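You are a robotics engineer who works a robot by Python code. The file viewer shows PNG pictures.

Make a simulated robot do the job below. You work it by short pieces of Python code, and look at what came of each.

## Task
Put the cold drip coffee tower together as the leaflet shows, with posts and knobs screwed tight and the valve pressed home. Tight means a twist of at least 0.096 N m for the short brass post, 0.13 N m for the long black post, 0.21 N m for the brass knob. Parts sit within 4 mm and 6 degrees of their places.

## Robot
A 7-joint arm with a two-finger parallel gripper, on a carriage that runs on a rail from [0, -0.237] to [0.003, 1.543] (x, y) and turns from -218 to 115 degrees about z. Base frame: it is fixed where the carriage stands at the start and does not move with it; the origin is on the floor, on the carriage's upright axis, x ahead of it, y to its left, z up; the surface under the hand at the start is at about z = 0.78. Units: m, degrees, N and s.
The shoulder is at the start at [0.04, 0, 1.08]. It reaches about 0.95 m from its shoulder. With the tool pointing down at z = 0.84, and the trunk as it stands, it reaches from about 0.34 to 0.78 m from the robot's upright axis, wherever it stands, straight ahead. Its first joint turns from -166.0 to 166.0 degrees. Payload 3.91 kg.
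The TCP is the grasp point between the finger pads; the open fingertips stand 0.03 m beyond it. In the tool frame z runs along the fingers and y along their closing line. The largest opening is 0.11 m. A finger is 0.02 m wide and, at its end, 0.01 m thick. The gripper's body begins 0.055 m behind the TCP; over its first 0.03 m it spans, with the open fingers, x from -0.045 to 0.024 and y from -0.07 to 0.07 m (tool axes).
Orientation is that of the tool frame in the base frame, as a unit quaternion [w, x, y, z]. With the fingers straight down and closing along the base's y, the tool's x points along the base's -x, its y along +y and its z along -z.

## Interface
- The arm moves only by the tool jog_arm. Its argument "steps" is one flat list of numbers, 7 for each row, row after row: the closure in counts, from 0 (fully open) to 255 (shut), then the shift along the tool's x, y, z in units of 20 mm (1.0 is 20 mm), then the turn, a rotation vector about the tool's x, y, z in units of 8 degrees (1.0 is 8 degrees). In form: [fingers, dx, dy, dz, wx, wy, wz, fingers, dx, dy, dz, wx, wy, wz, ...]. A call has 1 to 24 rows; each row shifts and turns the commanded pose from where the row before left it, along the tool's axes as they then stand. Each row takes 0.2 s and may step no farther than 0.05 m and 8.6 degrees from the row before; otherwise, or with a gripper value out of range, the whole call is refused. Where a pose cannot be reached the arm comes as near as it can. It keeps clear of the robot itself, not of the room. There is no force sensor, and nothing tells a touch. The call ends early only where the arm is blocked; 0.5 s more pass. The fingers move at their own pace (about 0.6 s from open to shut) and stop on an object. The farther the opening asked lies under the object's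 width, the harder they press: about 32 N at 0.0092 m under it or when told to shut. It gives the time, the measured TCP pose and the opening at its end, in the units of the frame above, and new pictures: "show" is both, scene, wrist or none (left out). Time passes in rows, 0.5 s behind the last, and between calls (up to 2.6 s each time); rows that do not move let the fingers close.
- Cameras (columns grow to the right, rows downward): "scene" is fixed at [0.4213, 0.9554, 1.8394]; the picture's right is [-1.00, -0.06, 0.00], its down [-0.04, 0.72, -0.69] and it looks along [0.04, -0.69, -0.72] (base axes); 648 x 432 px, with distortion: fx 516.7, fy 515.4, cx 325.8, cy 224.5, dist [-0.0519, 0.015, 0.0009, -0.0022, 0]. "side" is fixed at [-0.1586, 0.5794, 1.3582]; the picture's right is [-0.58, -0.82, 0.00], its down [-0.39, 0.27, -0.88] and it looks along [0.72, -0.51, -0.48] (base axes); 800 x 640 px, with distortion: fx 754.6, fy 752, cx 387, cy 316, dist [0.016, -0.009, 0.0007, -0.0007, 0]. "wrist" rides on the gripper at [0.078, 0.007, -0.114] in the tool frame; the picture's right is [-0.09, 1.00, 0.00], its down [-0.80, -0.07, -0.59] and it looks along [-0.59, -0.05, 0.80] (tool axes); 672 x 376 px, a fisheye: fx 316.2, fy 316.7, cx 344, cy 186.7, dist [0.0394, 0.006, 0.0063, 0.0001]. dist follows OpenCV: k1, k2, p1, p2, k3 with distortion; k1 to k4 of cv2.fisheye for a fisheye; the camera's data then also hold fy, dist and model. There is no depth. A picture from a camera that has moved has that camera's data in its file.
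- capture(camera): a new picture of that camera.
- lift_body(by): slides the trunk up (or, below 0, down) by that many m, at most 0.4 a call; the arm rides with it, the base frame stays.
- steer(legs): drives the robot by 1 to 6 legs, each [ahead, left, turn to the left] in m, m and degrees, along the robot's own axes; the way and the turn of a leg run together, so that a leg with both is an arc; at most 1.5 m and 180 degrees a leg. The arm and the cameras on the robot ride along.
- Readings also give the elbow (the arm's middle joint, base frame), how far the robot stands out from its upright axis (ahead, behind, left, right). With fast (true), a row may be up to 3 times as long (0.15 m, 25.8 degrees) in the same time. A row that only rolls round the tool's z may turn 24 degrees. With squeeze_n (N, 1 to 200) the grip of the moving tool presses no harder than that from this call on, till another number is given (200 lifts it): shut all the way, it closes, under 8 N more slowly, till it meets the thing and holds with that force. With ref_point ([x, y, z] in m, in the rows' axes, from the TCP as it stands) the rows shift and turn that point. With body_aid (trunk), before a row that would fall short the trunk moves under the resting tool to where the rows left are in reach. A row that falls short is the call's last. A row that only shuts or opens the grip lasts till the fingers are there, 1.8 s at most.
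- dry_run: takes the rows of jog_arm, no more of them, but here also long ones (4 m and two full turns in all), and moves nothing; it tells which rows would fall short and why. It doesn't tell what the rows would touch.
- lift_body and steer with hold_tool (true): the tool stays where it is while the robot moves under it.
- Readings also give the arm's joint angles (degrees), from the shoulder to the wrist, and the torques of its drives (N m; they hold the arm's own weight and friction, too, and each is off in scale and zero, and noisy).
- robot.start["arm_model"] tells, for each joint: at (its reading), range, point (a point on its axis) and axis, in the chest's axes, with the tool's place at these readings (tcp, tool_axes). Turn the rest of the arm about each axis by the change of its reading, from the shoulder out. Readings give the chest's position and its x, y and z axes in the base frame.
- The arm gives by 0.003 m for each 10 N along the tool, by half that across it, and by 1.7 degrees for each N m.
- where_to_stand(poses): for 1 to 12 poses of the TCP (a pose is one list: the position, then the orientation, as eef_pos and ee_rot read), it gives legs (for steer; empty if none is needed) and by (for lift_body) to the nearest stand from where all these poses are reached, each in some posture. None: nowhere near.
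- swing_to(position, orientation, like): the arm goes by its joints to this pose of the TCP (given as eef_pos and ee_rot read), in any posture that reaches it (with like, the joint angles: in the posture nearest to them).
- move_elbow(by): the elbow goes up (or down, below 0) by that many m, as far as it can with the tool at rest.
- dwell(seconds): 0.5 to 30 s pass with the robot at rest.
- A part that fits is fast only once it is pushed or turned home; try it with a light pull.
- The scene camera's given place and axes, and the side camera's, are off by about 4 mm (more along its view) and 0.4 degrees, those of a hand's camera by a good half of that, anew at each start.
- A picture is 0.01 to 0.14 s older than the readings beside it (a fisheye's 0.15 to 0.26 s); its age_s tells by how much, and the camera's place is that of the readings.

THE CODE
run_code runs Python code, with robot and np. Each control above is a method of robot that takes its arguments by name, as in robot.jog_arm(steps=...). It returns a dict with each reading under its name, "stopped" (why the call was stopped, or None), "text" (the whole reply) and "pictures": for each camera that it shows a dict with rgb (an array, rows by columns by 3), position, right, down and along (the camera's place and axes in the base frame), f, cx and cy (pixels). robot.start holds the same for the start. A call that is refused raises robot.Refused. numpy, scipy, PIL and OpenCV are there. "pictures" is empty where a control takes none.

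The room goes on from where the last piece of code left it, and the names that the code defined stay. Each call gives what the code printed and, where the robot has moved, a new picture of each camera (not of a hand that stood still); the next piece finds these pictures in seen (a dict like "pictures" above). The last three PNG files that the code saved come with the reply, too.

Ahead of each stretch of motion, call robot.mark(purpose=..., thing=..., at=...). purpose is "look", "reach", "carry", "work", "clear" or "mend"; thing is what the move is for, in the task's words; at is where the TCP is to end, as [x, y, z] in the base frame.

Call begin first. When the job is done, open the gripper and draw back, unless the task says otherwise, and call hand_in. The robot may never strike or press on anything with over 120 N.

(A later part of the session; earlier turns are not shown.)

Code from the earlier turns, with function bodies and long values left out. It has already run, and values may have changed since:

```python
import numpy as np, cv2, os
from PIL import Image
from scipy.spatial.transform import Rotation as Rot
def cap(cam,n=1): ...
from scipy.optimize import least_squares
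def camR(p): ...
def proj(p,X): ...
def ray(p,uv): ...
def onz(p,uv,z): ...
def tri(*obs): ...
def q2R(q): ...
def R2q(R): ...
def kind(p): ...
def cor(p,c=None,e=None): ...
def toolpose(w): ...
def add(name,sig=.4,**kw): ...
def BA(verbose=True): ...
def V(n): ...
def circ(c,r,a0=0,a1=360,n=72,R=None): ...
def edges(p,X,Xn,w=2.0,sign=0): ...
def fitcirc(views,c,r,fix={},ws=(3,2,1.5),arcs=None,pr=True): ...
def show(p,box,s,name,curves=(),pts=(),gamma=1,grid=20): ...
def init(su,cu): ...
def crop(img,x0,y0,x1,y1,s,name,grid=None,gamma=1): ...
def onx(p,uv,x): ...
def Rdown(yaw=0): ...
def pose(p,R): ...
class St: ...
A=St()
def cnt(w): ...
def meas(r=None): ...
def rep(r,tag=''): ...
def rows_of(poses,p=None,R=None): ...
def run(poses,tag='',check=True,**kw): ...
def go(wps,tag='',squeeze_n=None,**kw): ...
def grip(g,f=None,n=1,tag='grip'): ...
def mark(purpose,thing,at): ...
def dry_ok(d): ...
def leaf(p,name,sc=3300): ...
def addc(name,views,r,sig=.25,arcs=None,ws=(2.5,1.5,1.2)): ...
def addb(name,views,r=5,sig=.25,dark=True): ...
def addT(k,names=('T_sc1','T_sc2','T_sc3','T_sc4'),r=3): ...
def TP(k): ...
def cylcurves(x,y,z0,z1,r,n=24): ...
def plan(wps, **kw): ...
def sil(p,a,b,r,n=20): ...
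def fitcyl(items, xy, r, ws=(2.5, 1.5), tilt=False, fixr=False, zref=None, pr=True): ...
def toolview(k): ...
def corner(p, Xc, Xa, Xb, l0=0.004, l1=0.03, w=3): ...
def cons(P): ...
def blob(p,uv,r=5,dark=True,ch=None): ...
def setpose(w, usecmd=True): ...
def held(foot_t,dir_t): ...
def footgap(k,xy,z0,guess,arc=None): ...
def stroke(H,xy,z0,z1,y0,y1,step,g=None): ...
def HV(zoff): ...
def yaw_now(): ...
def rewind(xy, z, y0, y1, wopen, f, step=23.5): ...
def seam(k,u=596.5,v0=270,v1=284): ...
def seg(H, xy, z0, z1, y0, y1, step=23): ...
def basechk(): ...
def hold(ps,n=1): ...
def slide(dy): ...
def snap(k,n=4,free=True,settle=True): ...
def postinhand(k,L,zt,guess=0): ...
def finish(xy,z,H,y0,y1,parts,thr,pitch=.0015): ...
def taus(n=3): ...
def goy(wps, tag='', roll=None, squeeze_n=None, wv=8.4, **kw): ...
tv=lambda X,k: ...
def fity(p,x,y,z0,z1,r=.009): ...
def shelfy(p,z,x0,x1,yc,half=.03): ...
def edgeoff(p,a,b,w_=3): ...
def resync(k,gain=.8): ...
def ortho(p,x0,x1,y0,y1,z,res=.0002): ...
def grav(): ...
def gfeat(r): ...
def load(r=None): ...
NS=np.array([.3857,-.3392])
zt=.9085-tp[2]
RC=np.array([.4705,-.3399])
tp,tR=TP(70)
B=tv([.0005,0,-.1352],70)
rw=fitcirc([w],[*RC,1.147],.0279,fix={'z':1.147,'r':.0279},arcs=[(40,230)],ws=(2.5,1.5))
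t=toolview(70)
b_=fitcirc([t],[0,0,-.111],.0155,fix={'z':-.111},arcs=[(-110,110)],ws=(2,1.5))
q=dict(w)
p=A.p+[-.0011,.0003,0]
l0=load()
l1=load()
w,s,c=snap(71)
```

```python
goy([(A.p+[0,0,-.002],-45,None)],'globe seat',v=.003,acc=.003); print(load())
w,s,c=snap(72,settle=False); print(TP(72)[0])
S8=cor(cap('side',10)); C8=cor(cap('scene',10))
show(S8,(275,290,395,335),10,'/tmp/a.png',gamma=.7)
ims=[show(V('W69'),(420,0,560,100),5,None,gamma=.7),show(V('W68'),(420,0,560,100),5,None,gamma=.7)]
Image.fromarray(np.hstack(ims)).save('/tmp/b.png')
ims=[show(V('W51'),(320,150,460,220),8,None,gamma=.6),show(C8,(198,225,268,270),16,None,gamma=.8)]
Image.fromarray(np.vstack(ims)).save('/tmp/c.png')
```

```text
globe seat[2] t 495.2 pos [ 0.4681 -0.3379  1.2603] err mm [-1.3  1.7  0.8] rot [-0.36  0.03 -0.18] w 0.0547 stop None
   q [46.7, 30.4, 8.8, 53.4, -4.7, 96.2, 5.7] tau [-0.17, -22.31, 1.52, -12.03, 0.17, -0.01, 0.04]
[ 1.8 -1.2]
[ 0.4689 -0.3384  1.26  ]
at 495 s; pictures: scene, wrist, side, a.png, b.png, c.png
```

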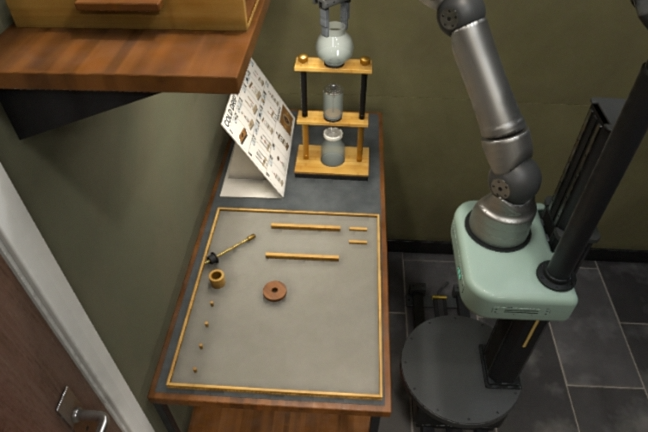

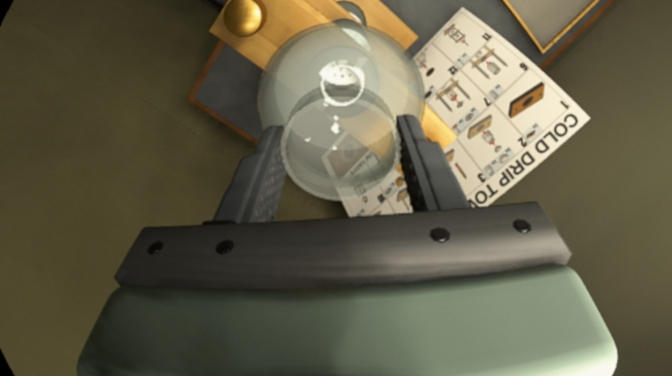

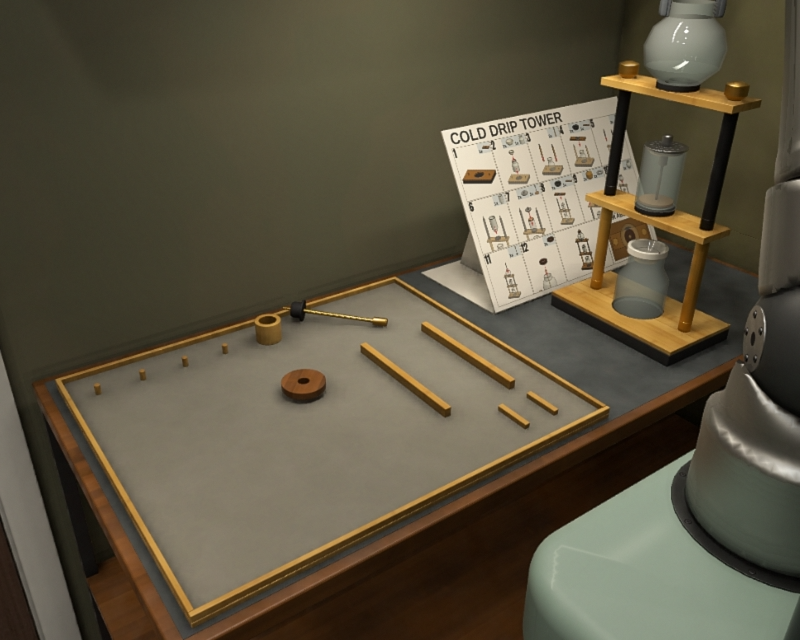

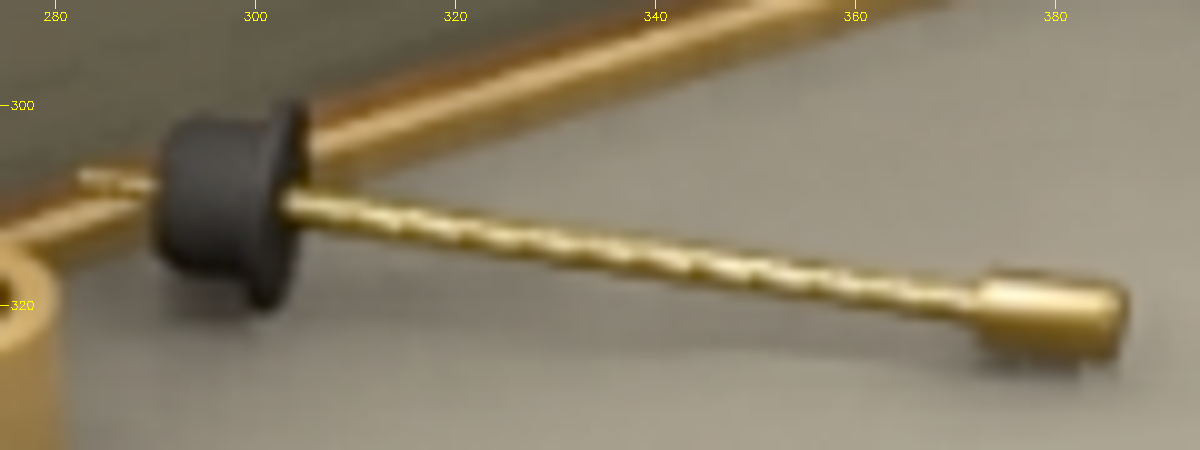

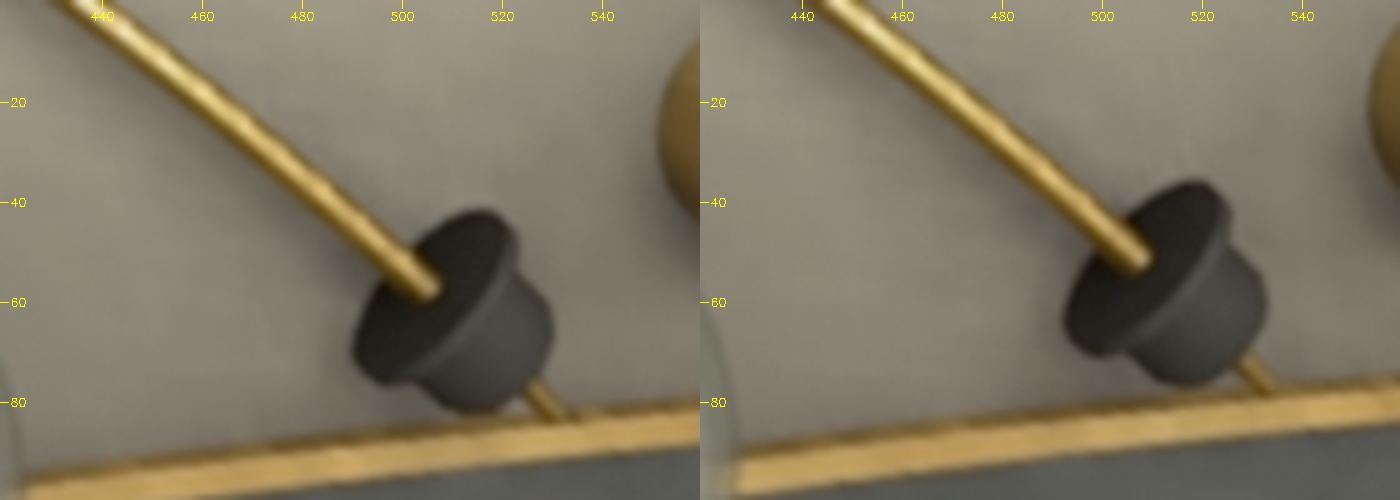

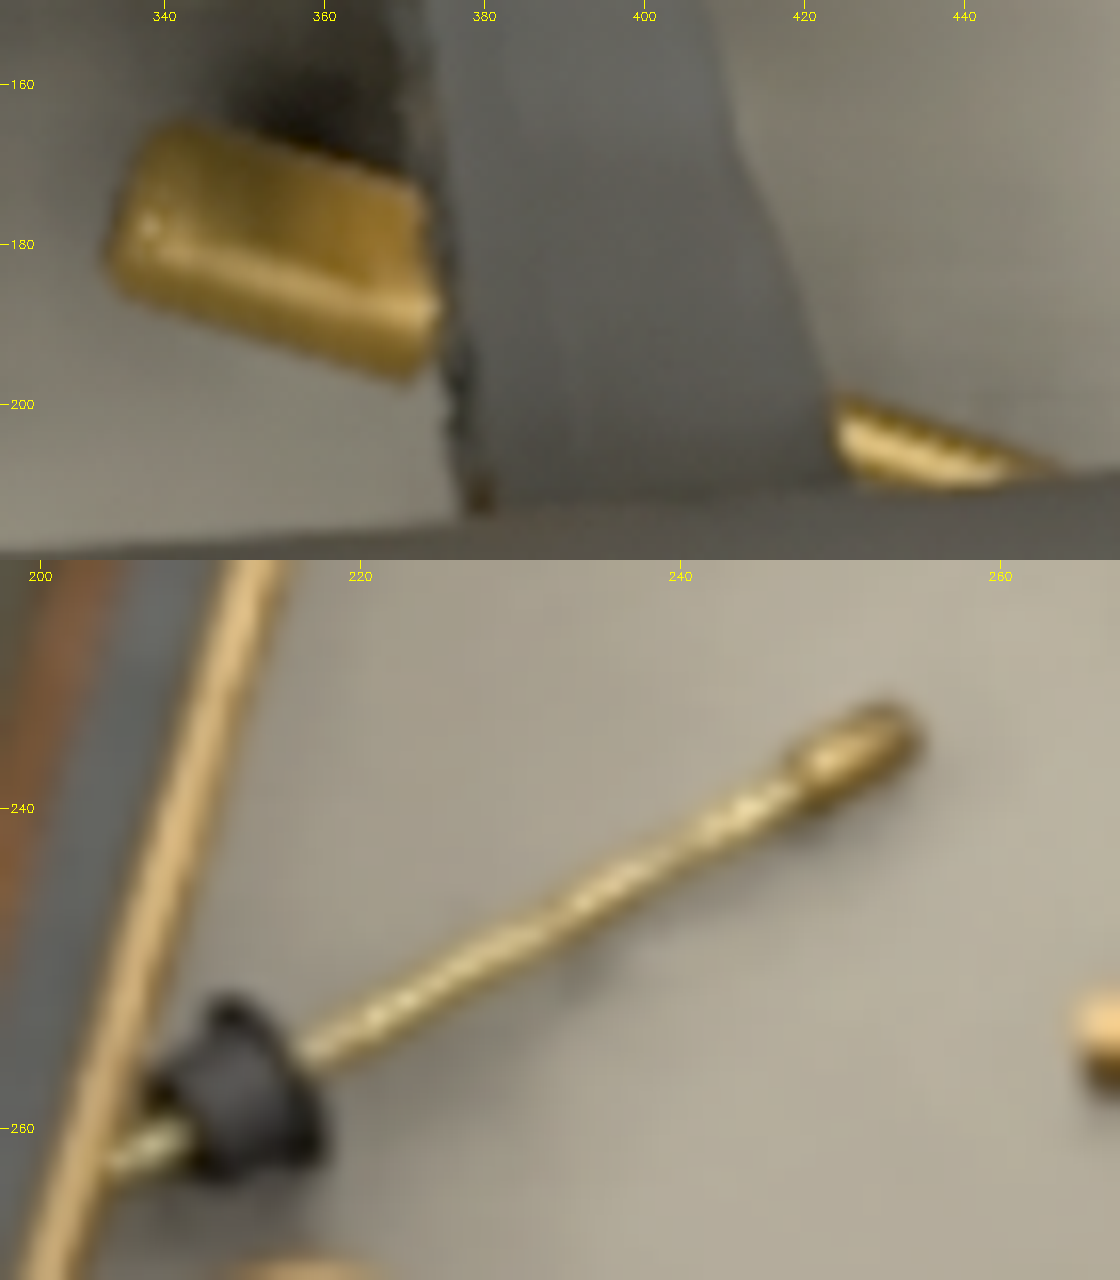

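```python
F,e=tri((S8,(303.0,310.2)),(V('W69'),(505,57)),(V('W68'),(507.5,51.3))); print(F,e)
T,e=tri((S8,(282.3,307.6)),(V('W69'),(533.5,84.5)),(C8,(203.8,262.4))); print(T,e)
K,e=tri((S8,(386.6,321.6)),(V('W51'),(336.5,174.5)),(C8,(254.3,234.8))); print(K,e)
def fitaxis(items,P0,P1,free=(0,1,2,3,4,5),ws=(2.5,1.5),pr=True):
    # items: (view, s0, s1, r); s measured from P0 towards P1
    x=np.r_[P0,P1].astype(float); x0=x.copy(); d0=(x[3:]-x[:3])/np.linalg.norm(x[3:]-x[:3])
    def S_(p,s0,s1,r,x):
        d=(x[3:]-x[:3]); d=d/np.linalg.norm(d); return sil(p,x[:3]+s0*d,x[:3]+s1*d,r)
    for w_ in ws:
        E=[]
        for p,s0,s1,r in items:
            X,ax=S_(p,s0,s1,r,x); E.append((p,s0,s1,r)+edges(p,X,X+ax*1e-3,w_))
        def f(z): return np.concatenate([((proj(p,S_(p,s0,s1,r,z)[0])-e)*nr).sum(1)[ok] for p,s0,s1,r,e,nr,ok in E]+[[1e4*(z[:3]-x0[:3])@d0,1e4*(z[3:]-x0[3:])@d0]])
        s_=least_squares(f,x,loss='cauchy',f_scale=.5,x_scale=1e-3); x=s_.x
    d=(x[3:]-x[:3]); L=np.linalg.norm(d); d/=L
    if pr: print('axis',np.round(x,4),'L',round(L,4),'az',round(np.degrees(np.arctan2(d[1],d[0])),2),'el',round(np.degrees(np.arcsin(d[2])),2),'med',round(np.median(np.abs(s_.fun)),2),len(s_.fun))
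    return x[:3],d
P0,dv=fitaxis([(S8,.003,.018,.0065),(S8,.03,.115,.0025),(C8,.03,.115,.0025),(V('W51'),.003,.018,.0065),(V('W69'),.075,.115,.0025),(V('W68'),.075,.115,.0025),(V('W45'),.003,.018,.0065),(V('W63'),.003,.018,.0065),(V('W63'),.025,.06,.0025)],K,F)
def frame(d):
    a=np.cross(d,[0,0,1.]) if abs(d[2])<.9 else np.cross(d,[1.,0,0]); a/=np.linalg.norm(a); return np.stack([a,np.cross(d,a),d],1)
sF=(F-P0)@dv; print(sF,(T-P0)@dv)
def vmodel(P0,d,n=24): return [circ(P0+s_*d,r,n=n,R=frame(d)) for s_,r in ((0,.0055),(.021,.0065),(sF,.017),(sF+.003,.017),(sF+.004,.0132),(sF+.018,.0125),(sF+.031,.0015))]
show(S8,(275,290,395,335),10,'/tmp/a.png',gamma=.7,curves=vmodel(P0,dv))
show(V('W69'),(460,20,560,100),10,'/tmp/b.png',gamma=.6,curves=vmodel(P0,dv))
show(V('W51'),(320,150,460,220),8,'/tmp/c.png',gamma=.6,curves=vmodel(P0,dv))
```

```text
[0.7591 0.0907 0.8043] [array([0.2, 0.1]), array([-0.1,  0.3]), array([ 0.3, -0. ])]
[0.7828 0.1148 0.8081] [array([-0.5, -1.2]), array([-1.4,  0. ]), array([0.4, 0.6])]
[ 0.6707 -0.0044  0.7944] [array([-0.1, -0.1]), array([-0.4,  0.7]), array([0.1, 0.1])]
axis [ 0.6723 -0.0055  0.7907  0.7595  0.09    0.8075] L 0.1305 az 47.57 el 7.39 med 0.39 273
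0.13029638299418858 0.16422859738217704
at 495 s; pictures: a.png, b.png, c.png
```

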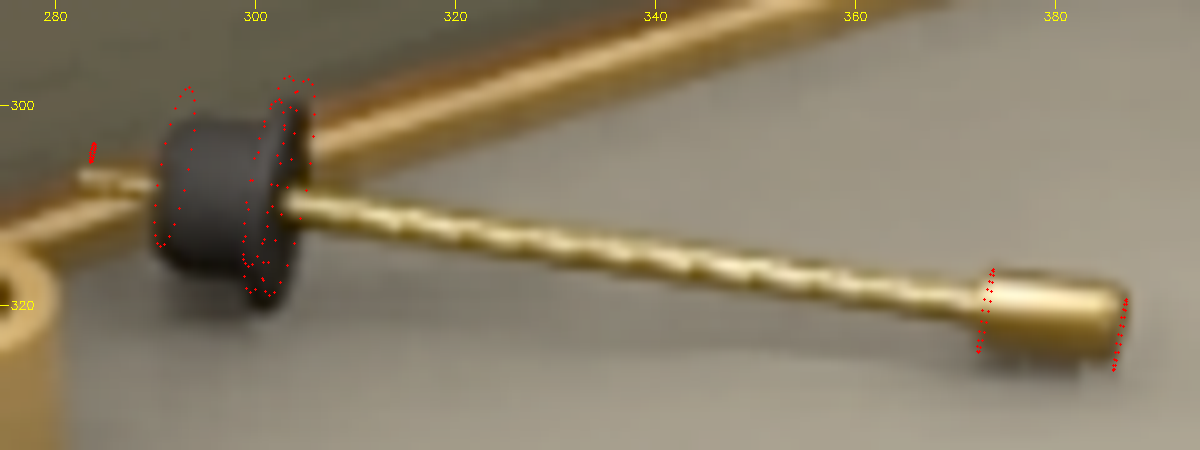

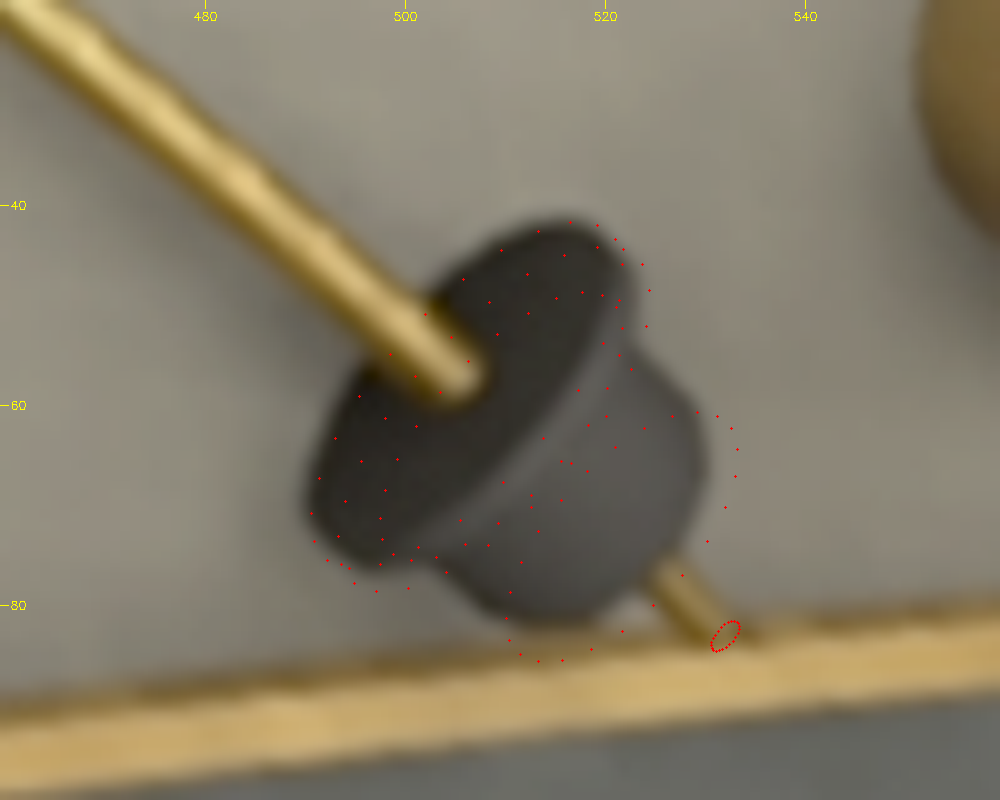

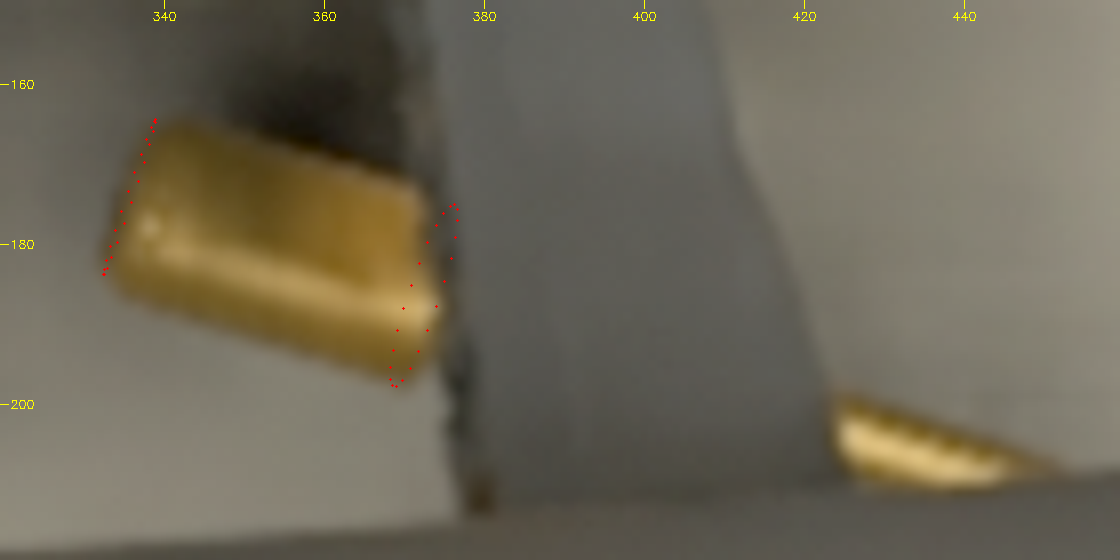

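```python
AM=robot.start['arm_model']; Q0=np.array(AM['at']); PT=np.array(AM['point']); AX=np.array(AM['axis']); AX/=np.linalg.norm(AX,axis=1)[:,None]
def fk(q,chest=None):
    chest=np.array(A.r['chest position']) if chest is None else chest
    R=np.eye(3); t=np.zeros(3); pts=[]; axs=[]
    for i in range(7):
        pts.append(R@PT[i]+t+chest); axs.append(R@AX[i])
        Ri=Rot.from_rotvec(AX[i]*np.radians(q[i]-Q0[i])).as_matrix(); t=t+R@(PT[i]-Ri@PT[i]); R=R@Ri
    return R@np.array(AM['tcp'])+t+chest,R@np.array(AM['tool_axes']).T,np.array(pts),np.array(axs)
def ik(q,p,R,chest=None):
    q=np.array(q,float)
    for it in range(30):
        p_,R_,pts,axs=fk(q,chest); e=np.r_[p-p_,.3*Rot.from_matrix(R@R_.T).as_rotvec()]
        J=np.vstack([np.cross(axs,p_-pts).T,.3*axs.T])
        dq=J.T@np.linalg.solve(J@J.T+1e-5*np.eye(6),e); q+=np.degrees(dq)*min(1,.2/(np.abs(dq).max()+1e-9))
        if np.linalg.norm(e)<1e-5: break
    return q,np.linalg.norm(e)
print(fk(A.r['joint angles'])[0],A.r['eef_pos'],fk(A.r['joint angles'])[2][3],A.r['elbow'])
dv=(F-K)/np.linalg.norm(F-K); az=np.degrees(np.arctan2(dv[1],dv[0])); KC=K+.0105*dv; print(KC,az,np.degrees(np.arcsin(dv[2])))
PK=np.array([KC[0],KC[1],.8188]); RK=Rdown(az)
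u_t=RK.T@dv; k_t=RK.T@(KC-PK); print(u_t,k_t)
def Hval(kc,azi,u=None,k=None):
    u=u_t if u is None else u; k=k_t if k is None else k
    z=np.array([np.cos(np.radians(azi)),np.sin(np.radians(azi)),0]); x=np.array([0,0,1.]); R=np.stack([x,np.cross(z,x),z],1)
    d=R@u; ax=np.cross(d,[0,0,-1.]); R=Rot.from_rotvec(ax/(np.linalg.norm(ax)+1e-12)*np.arcsin(np.linalg.norm(ax))).as_matrix()@R
    return np.array(kc,float)-R@k,R
sv=(A.p.copy(),A.R.copy())
for azi in (-90,-70,-50):
    A.p,A.R=PK,RK
    q=ik([8,58,12,72,-14,50,-45],PK,RK)[0]
    ps=plan([(PK+[0,0,.07],RK),Hval([.52,-.17,1.22],azi),Hval([.475,-.24,1.42],azi),Hval([*RC,1.425],azi),Hval([*RC,1.272],azi)])
    print('azi',azi,len(ps))
    for i,(p_,R_,g) in enumerate(ps):
        q,e=ik(q,p_,R_)
        if i%3==0 or i==len(ps)-1: pts=fk(q)[2]; print('  ',i,np.round(p_,2),np.round(q),round(e,4),'elbow',np.round(pts[3],2),'wrist',np.round(pts[5],2))
A.p,A.R=sv
```

```text
[ 0.4693 -0.3389  1.2611] [0.4681, -0.3379, 1.2603] [ 0.1985 -0.1101  1.388 ] [0.2001, -0.1108, 1.3885]
[0.6778 0.0032 0.7952] 47.087582591570445 4.360947062992427
[-0.9971  0.     -0.076 ] [0.     0.     0.0236]
azi -90 28
   0 [0.68 0.   0.83] [ 11.  59.  11.  73. -13.  49. -44.] 0.0 elbow [ 0.38 -0.01  1.24] wrist [0.68 0.   1.04]
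   3 [ 0.66 -0.01  0.92] [  7.  50.   8.  74. -18.  60. -43.] 0.0 elbow [0.35 0.02 1.29] wrist [0.67 0.02 1.12]
   6 [ 0.63 -0.05  1.  ] [ -1.  44.  -0.  78. -32.  71. -43.] 0.0 elbow [0.33 0.05 1.33] wrist [0.66 0.06 1.17]
   9 [ 0.59 -0.08  1.07] [ -8.  38.  -7.  85. -48.  79. -46.] 0.0 elbow [0.3  0.08 1.36] wrist [0.62 0.08 1.19]
   12 [ 0.56 -0.11  1.14] [-13.  32. -13.  96. -66.  83. -47.] 0.0 elbow [0.27 0.09 1.38] wrist [0.58 0.08 1.2 ]
   15 [ 0.52 -0.15  1.22] [-17.  24. -19. 108. -88.  87. -49.] 0.0 elbow [0.23 0.09 1.41] wrist [0.52 0.06 1.21]
   18 [ 0.49 -0.19  1.34] [-15.  12. -22. 104. -93.  84. -64.] 0.0 elbow [0.16 0.07 1.44] wrist [0.49 0.02 1.32]
   21 [ 0.47 -0.26  1.42] [-10.   8. -26.  96. -95.  75. -75.] 0.0 elbow [0.13 0.05 1.45] wrist [ 0.47 -0.06  1.4 ]
   24 [ 0.47 -0.32  1.35] [ -5.  13. -29. 102. -99.  67. -62.] 0.0 elbow [0.16 0.04 1.44] wrist [ 0.47 -0.11  1.33]
   27 [ 0.47 -0.32  1.27] [  -4.   18.  -29.  109. -101.   68.  -50.] 0.0 elbow [0.19 0.04 1.43] wrist [ 0.47 -0.11  1.25]
azi -70 29
   0 [0.68 0.   0.83] [ 11.  59.  11.  73. -13.  49. -44.] 0.0 elbow [ 0.38 -0.01  1.24] wrist [0.68 0.   1.04]
   3 [ 0.66 -0.01  0.92] [  7.  49.   8.  76. -18.  57. -44.] 0.0 elbow [0.35 0.02 1.3 ] wrist [0.67 0.02 1.12]
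   6 [ 0.63 -0.04  0.99] [ -1.  41.  -0.  84. -33.  62. -43.] 0.0 elbow [0.32 0.05 1.34] wrist [0.63 0.06 1.17]
   9 [ 0.59 -0.07  1.06] [ -9.  33.  -7.  94. -52.  66. -43.] 0.0 elbow [0.28 0.08 1.38] wrist [0.59 0.08 1.19]
   12 [ 0.56 -0.11  1.13] [-15.  26. -14. 106. -73.  69. -41.] 0.0 elbow [0.23 0.09 1.4 ] wrist [0.53 0.08 1.2 ]
   15 [ 0.52 -0.14  1.19] [-18.  18. -19. 119. -97.  73. -39.] 0.0 elbow [0.19 0.08 1.43] wrist [0.47 0.06 1.2 ]
   18 [ 0.49 -0.18  1.3 ] [ -17.    5.  -23.  120. -108.   71.  -51.] 0.0 elbow [0.11 0.06 1.45] wrist [0.42 0.02 1.28]
   21 [ 0.47 -0.22  1.41] [ -15.   -4.  -26.  111. -106.   62.  -69.] 0.0 elbow [0.05 0.03 1.46] wrist [ 0.4  -0.03  1.39]
   24 [ 0.46 -0.32  1.39] [  -8.    1.  -34.  109. -114.   49.  -60.] 0.0 elbow [0.08 0.03 1.46] wrist [ 0.39 -0.13  1.38]
   27 [ 0.46 -0.32  1.28] [  -6.    8.  -35.  120. -125.   54.  -37.] 0.0 elbow [0.13 0.04 1.45] wrist [ 0.39 -0.13  1.26]
   28 [ 0.46 -0.32  1.27] [  -6.    9.  -35.  121. -126.   55.  -35.] 0.0 elbow [0.13 0.04 1.45] wrist [ 0.39 -0.13  1.25]
azi -50 30
   0 [0.68 0.   0.83] [ 11.  59.  11.  73. -13.  49. -44.] 0.0 elbow [ 0.38 -0.01  1.24] wrist [0.68 0.   1.04]
   3 [ 0.66 -0.01  0.92] [  7.  49.   8.  78. -18.  55. -44.] 0.0 elbow [0.35 0.01 1.3 ] wrist [0.66 0.02 1.12]
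   6 [ 0.63 -0.04  0.98] [ -1.  39.  -1.  89. -35.  54. -43.] 0.0 elbow [0.31 0.05 1.35] wrist [0.62 0.06 1.16]
   9 [ 0.6  -0.07  1.05] [-10.  30.  -9. 101. -56.  54. -39.] 0.0 elbow [0.26 0.08 1.39] wrist [0.56 0.08 1.18]
   12 [ 0.56 -0.1   1.11] [-17.  22. -16. 114. -81.  55. -33.] 0.0 elbow [0.21 0.09 1.42] wrist [0.49 0.07 1.19]
   15 [ 0.53 -0.13  1.17] [ -18.   13.  -21.  127. -110.   60.  -28.] 0.0 elbow [0.16 0.07 1.44] wrist [0.42 0.04 1.2 ]
   18 [ 0.5  -0.16  1.25] [ -16.    1.  -26.  133. -132.   60.  -32.] 0.0 elbow [0.08 0.04 1.46] wrist [ 0.37 -0.01  1.24]
   21 [ 0.47 -0.21  1.37] [ -13.  -12.  -27.  123. -126.   46.  -54.] 0.0 elbow [-0.    0.02  1.46] wrist [ 0.34 -0.05  1.36]
   24 [ 0.46 -0.3   1.42] [ -10.  -10.  -39.  113. -135.   30.  -50.] 0.0 elbow [0.01 0.02 1.46] wrist [ 0.32 -0.15  1.4 ]
   27 [ 0.46 -0.32  1.31] [ -14.   -0.  -51.  124. -160.   40.  -17.] 0.0 elbow [0.07 0.03 1.46] wrist [ 0.32 -0.17  1.29]
   29 [ 0.46 -0.32  1.27] [ -13.    4.  -52.  127. -164.   45.   -9.] 0.0 elbow [0.1  0.03 1.46] wrist [ 0.32 -0.17  1.25]
at 495 s; pictures: none, as the robot has not moved
```

```python
p=A.p.copy(); RIMZ=TP(72)[0][2]-.0143; print(RIMZ)
mark('clear','globe',[p[0],p[1],1.295])
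grip(cnt(.078),20)
goy([([p[0],p[1],1.297],-45,None),([.462,-.26,1.292],-36,None)],'leave globe',blend=.015,vend=.03)
mark('reach','valve',[*KC[:2],.819])
goy([([.52,-.17,1.17],-10,cnt(.032)),([.665,-.005,.93],42,None),([*KC[:2],.87],az,None),([*KC[:2],.8205],az,None)],'to valve',blend=.03,acc=.03,vend=.007)
w,s,c=snap(73); print(load())
t=toolview(73); tp,tR=TP(73); print(tp)
show(w,(270,90,410,230),7,'/tmp/a.png',curves=vmodel(K,dv)[:2],gamma=.7)
show(s,(270,270,420,350),8,'/tmp/b.png',gamma=.7)
show(c,(295,0,375,80),12,'/tmp/c.png',gamma=.8,curves=[circ([*RC,RIMZ],.0282,n=36)])
```

```text
1.245651962887155
grip[1] t 495.8 pos [ 0.4684 -0.3378  1.2602] err mm [-1.   1.8  0.7] rot [-0.32  0.13 -0.18] w 0.0776 stop None
   q [46.6, 30.5, 8.8, 53.3, -4.7, 96.3, 5.7] tau [0.71, -23.03, 1.4, -11.06, 0.2, 0.05, -0.02]
leave globe[5] t 497.3 pos [ 0.4634 -0.2577  1.2933] err mm [1.4 2.3 1.3] rot [-0.14 -0.07 -0.25] w 0.0776 stop None
   q [43.1, 20.6, 10.9, 63.7, -4.0, 95.8, 3.0] tau [0.74, -18.48, 1.36, -11.87, 0.28, 0.2, 0.0]
to valve[18] t 501.1 pos [0.6791 0.0028 0.8191] err mm [ 1.3 -0.4 -1.4] rot [-0.2   0.16 -0.21] w 0.0325 stop None
   q [16.9, 62.2, 22.8, 71.8, -26.3, 51.2, -35.4] tau [0.31, -28.95, 3.67, -9.1, 0.15, 0.06, 0.03]
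settled [0.679  0.0029 0.8195] err [ 1.2 -0.3 -1. ] [-0.09  0.21 -0.21] w 0.0325 tau [0.57, -28.9, 3.7, -9.05, 0.18, 0.11, -0.01]
[-0.3  0. ]
[0.6791 0.003  0.8204]
at 502 s; pictures: scene, wrist, side, a.png, b.png, c.png
```

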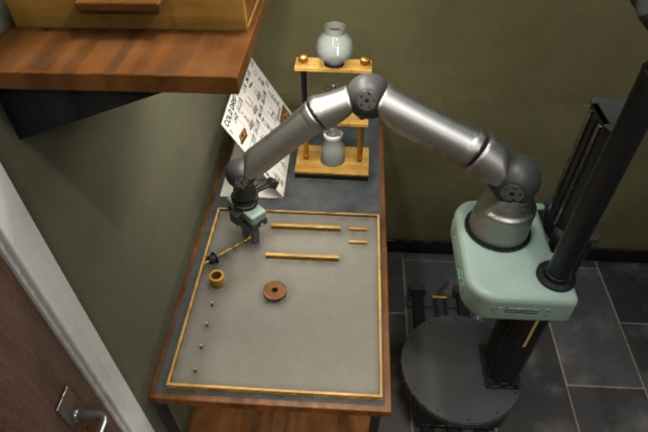

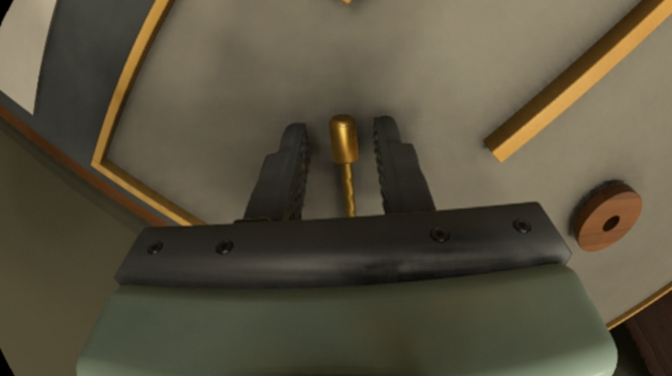

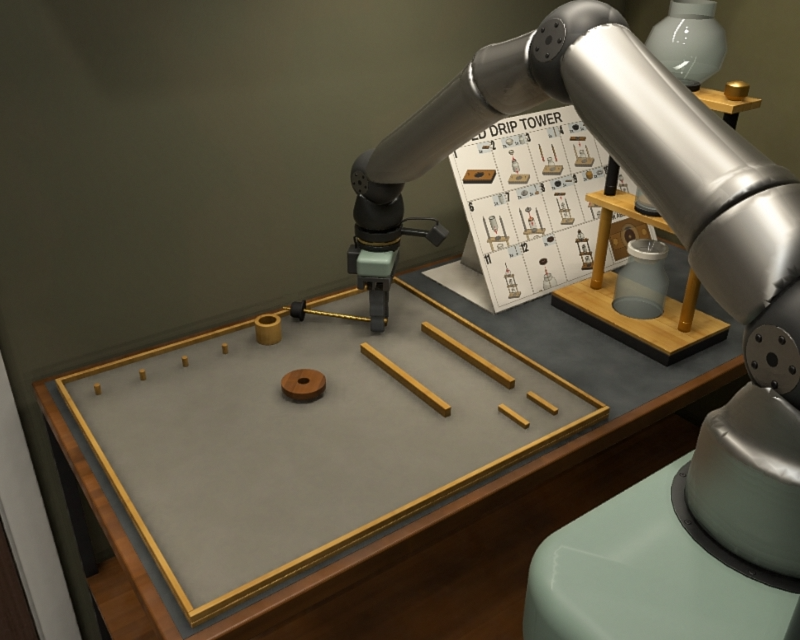

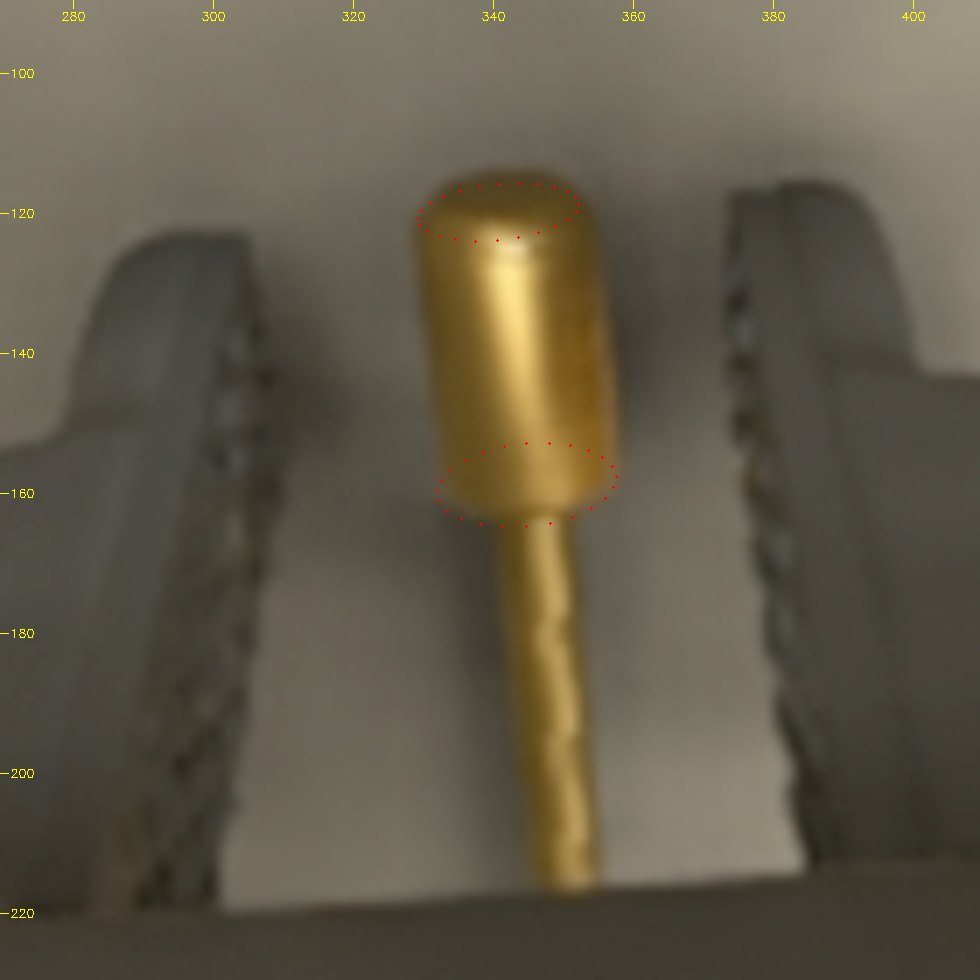

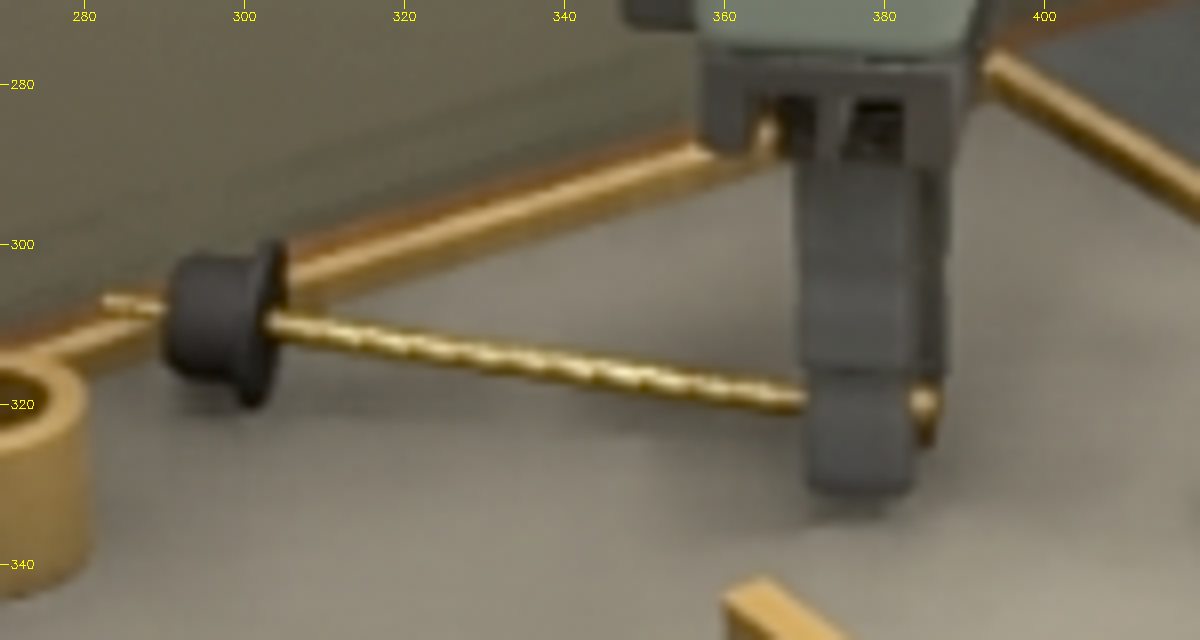

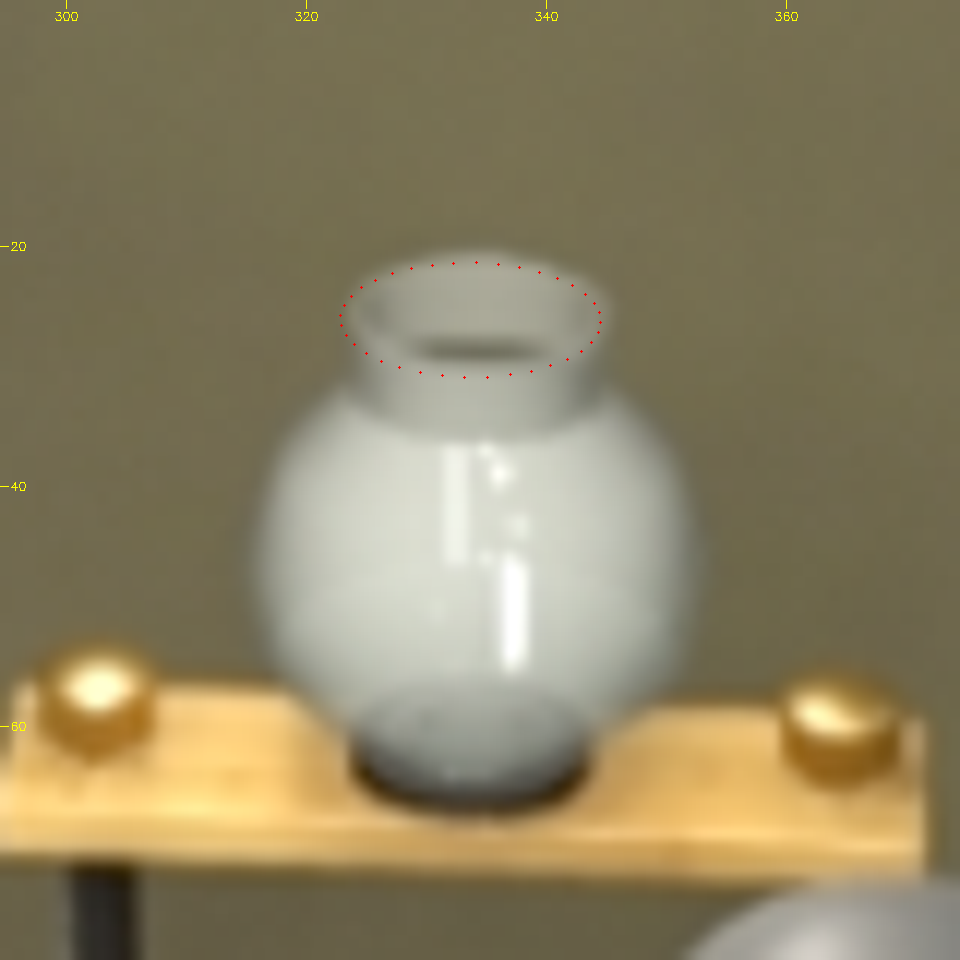

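```python
zk=KC[2]-tp[2]
P=onz(t,[(341.8,118.5),(345.0,157.0),(350.7,214)],zk); print(P)
kc=(P[0]+P[1])/2; print(kc)
p=A.p+Rdown(az)@np.array([-kc[0],kc[1],0])+[0,0,-.0014]
run([(p,A.R,A.g),(p,A.R,255)],'grip valve',squeeze_n=200)
w,s,c=snap(74); print(load()); print(TP(74)[0])
show(w,(290,90,390,230),7,'/tmp/a.png',gamma=.7)
show(s,(270,270,420,350),8,'/tmp/b.png',gamma=.7,curves=vmodel(K,dv))
```

```text
[[-0.012   0.0016 -0.0252]
 [ 0.0095  0.0013 -0.0252]
 [ 0.0483  0.0011 -0.0252]]
[-0.0013  0.0015 -0.0252]
grip valve[2] t 502.3 pos [0.6765 0.0031 0.8192] err mm [ 0.6 -0.2  0.1] rot [-0.09  0.21 -0.21] w 0.0115 stop None
   q [17.8, 62.5, 24.3, 72.4, -28.3, 51.0, -34.2] tau [1.12, -28.45, 3.89, -8.8, 0.23, 0.29, -0.05]
settled [0.6764 0.0031 0.8192] err [ 0.5 -0.2  0.1] [-0.2   0.16 -0.21] w 0.0115 tau [0.47, -28.23, 3.85, -9.04, 0.14, 0.12, -0.03]
[ 0.6 -0.1]
[0.6764 0.0032 0.8188]
at 503 s; pictures: scene, wrist, side, a.png, b.png
```

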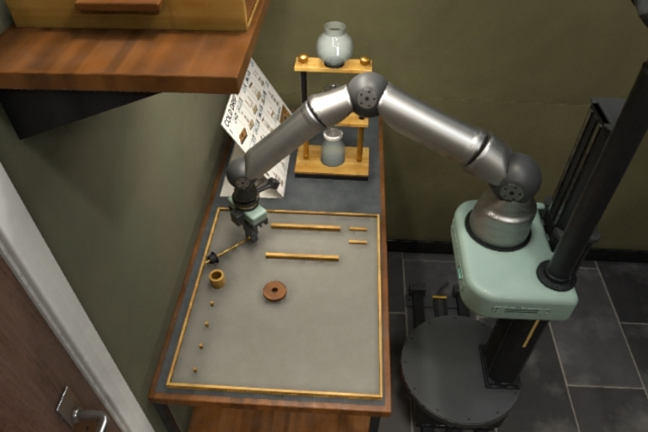

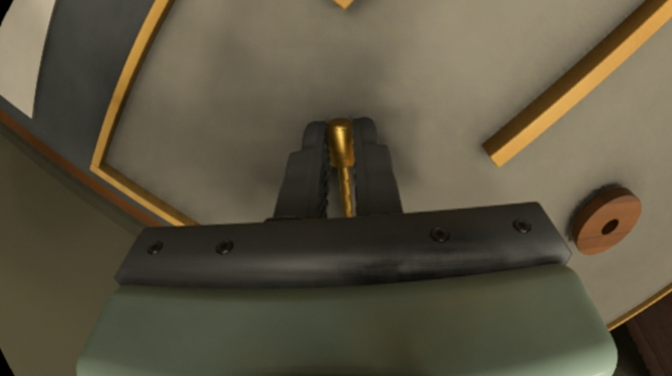

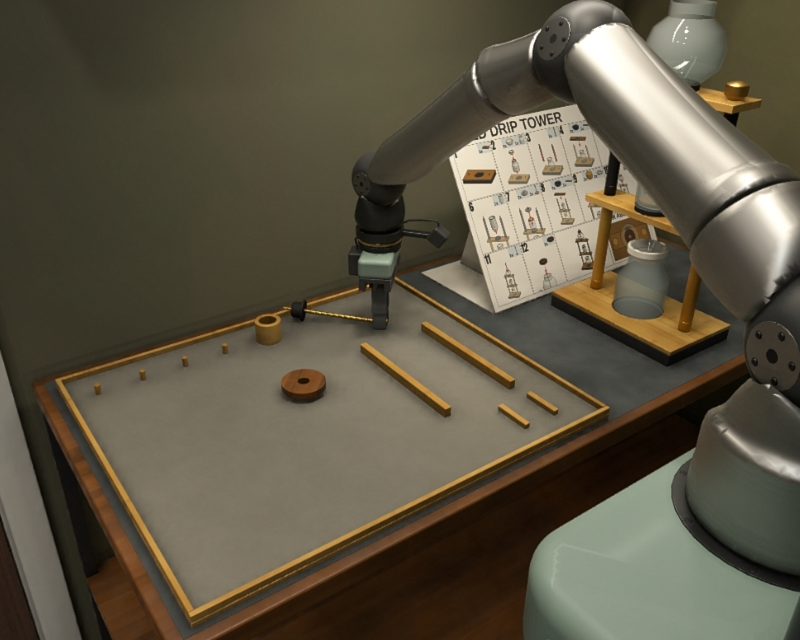

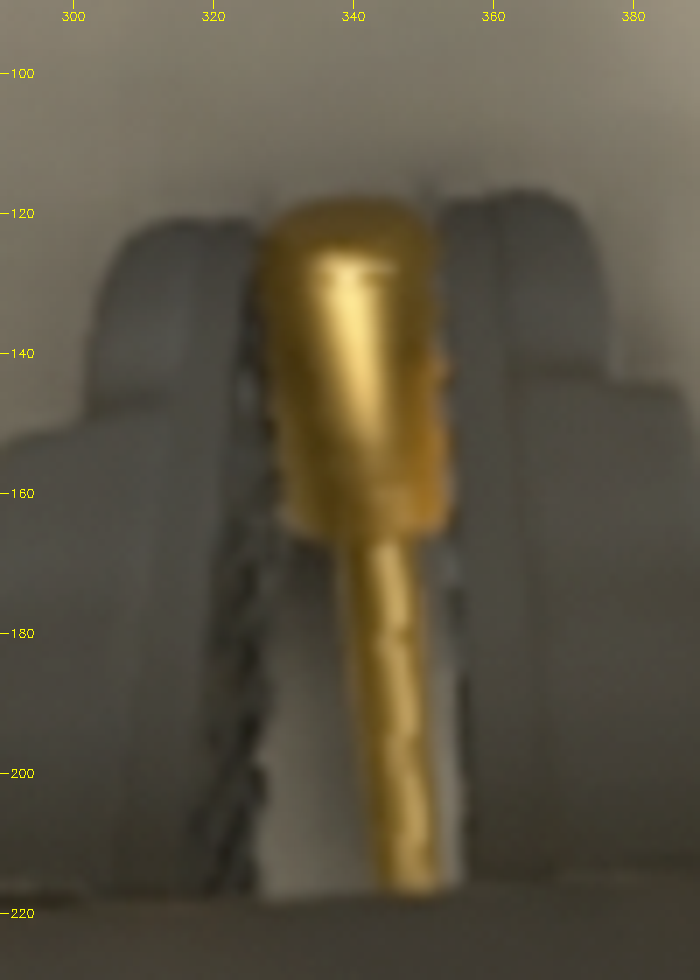

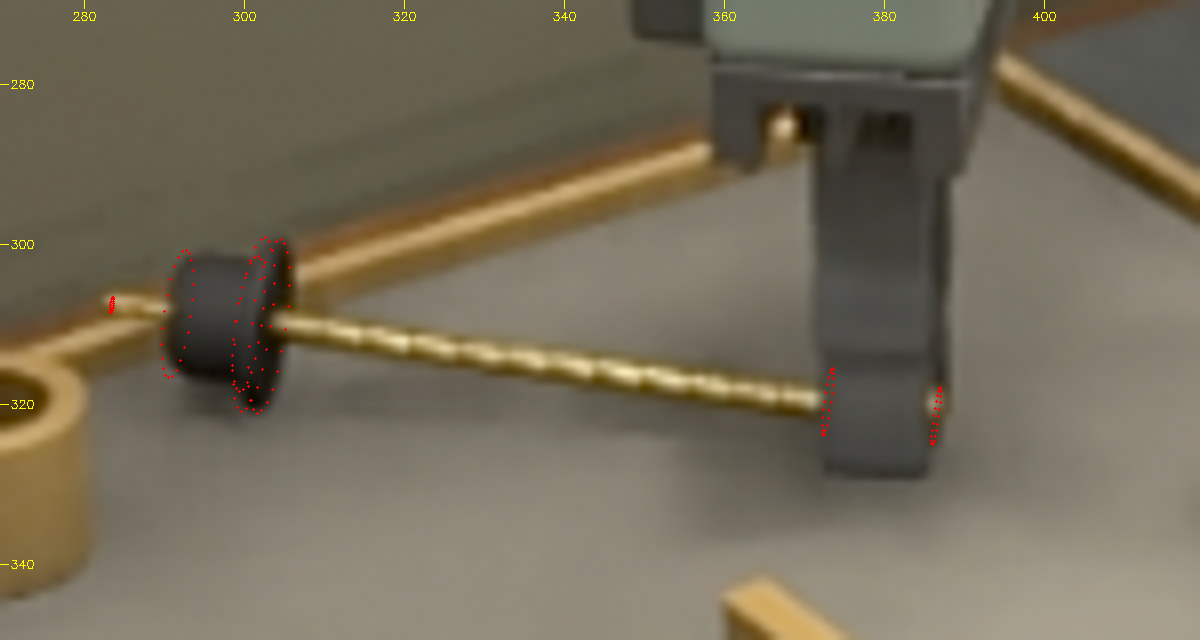

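```python
mark('carry','valve',Hval([*RC,1.272],-66)[0])
go([(A.p+[0,0,.07],A.R,None),(*Hval([.51,-.18,1.19],-66),None)],'swing valve',v=.04,wv=7.5,acc=.012,blend=.035,vend=.012)
w,s,c=snap(75); print(load())
tp,tR=TP(75); print(tp, A.p); kc=tp+tR@k_t; du=tR@u_t; print(kc,du)
P0=kc-.0105*du
u=proj(s,kc)[0]; show(s,(u[0]-70,u[1]-30,u[0]+50,u[1]+150),6,'/tmp/a.png',gamma=.7,curves=vmodel(P0,du))
u=proj(c,kc)[0]; show(c,(u[0]-40,u[1]-15,u[0]+40,u[1]+75),11,'/tmp/b.png',gamma=.8,curves=vmodel(P0,du))
show(w,(290,90,390,230),7,'/tmp/c.png',gamma=.7)
```

```text
swing valve[20] t 507.2 pos [ 0.5    -0.1587  1.1887] err mm [-0.4 -0.2  0.5] rot [0.07 0.07 0.08] w 0.0115 stop None
   q [-0.2, 14.5, -3.7, 128.6, -114.5, 76.9, -32.8] tau [0.48, -14.74, 0.49, -9.61, -0.3, 1.05, -0.03]
settled [ 0.5003 -0.1586  1.1888] err [-0.1 -0.1  0.6] [0.11 0.13 0.03] w 0.0115 tau [0.55, -15.52, 0.45, -9.7, -0.32, 1.06, -0.04]
[0.4 6. ]
[ 0.5007 -0.1581  1.1887] [ 0.5004 -0.1585  1.1882]
[ 0.5103 -0.1796  1.1905] [-0.001   0.0005 -1.    ]
at 508 s; pictures: scene, wrist, side, a.png, b.png, c.png
```

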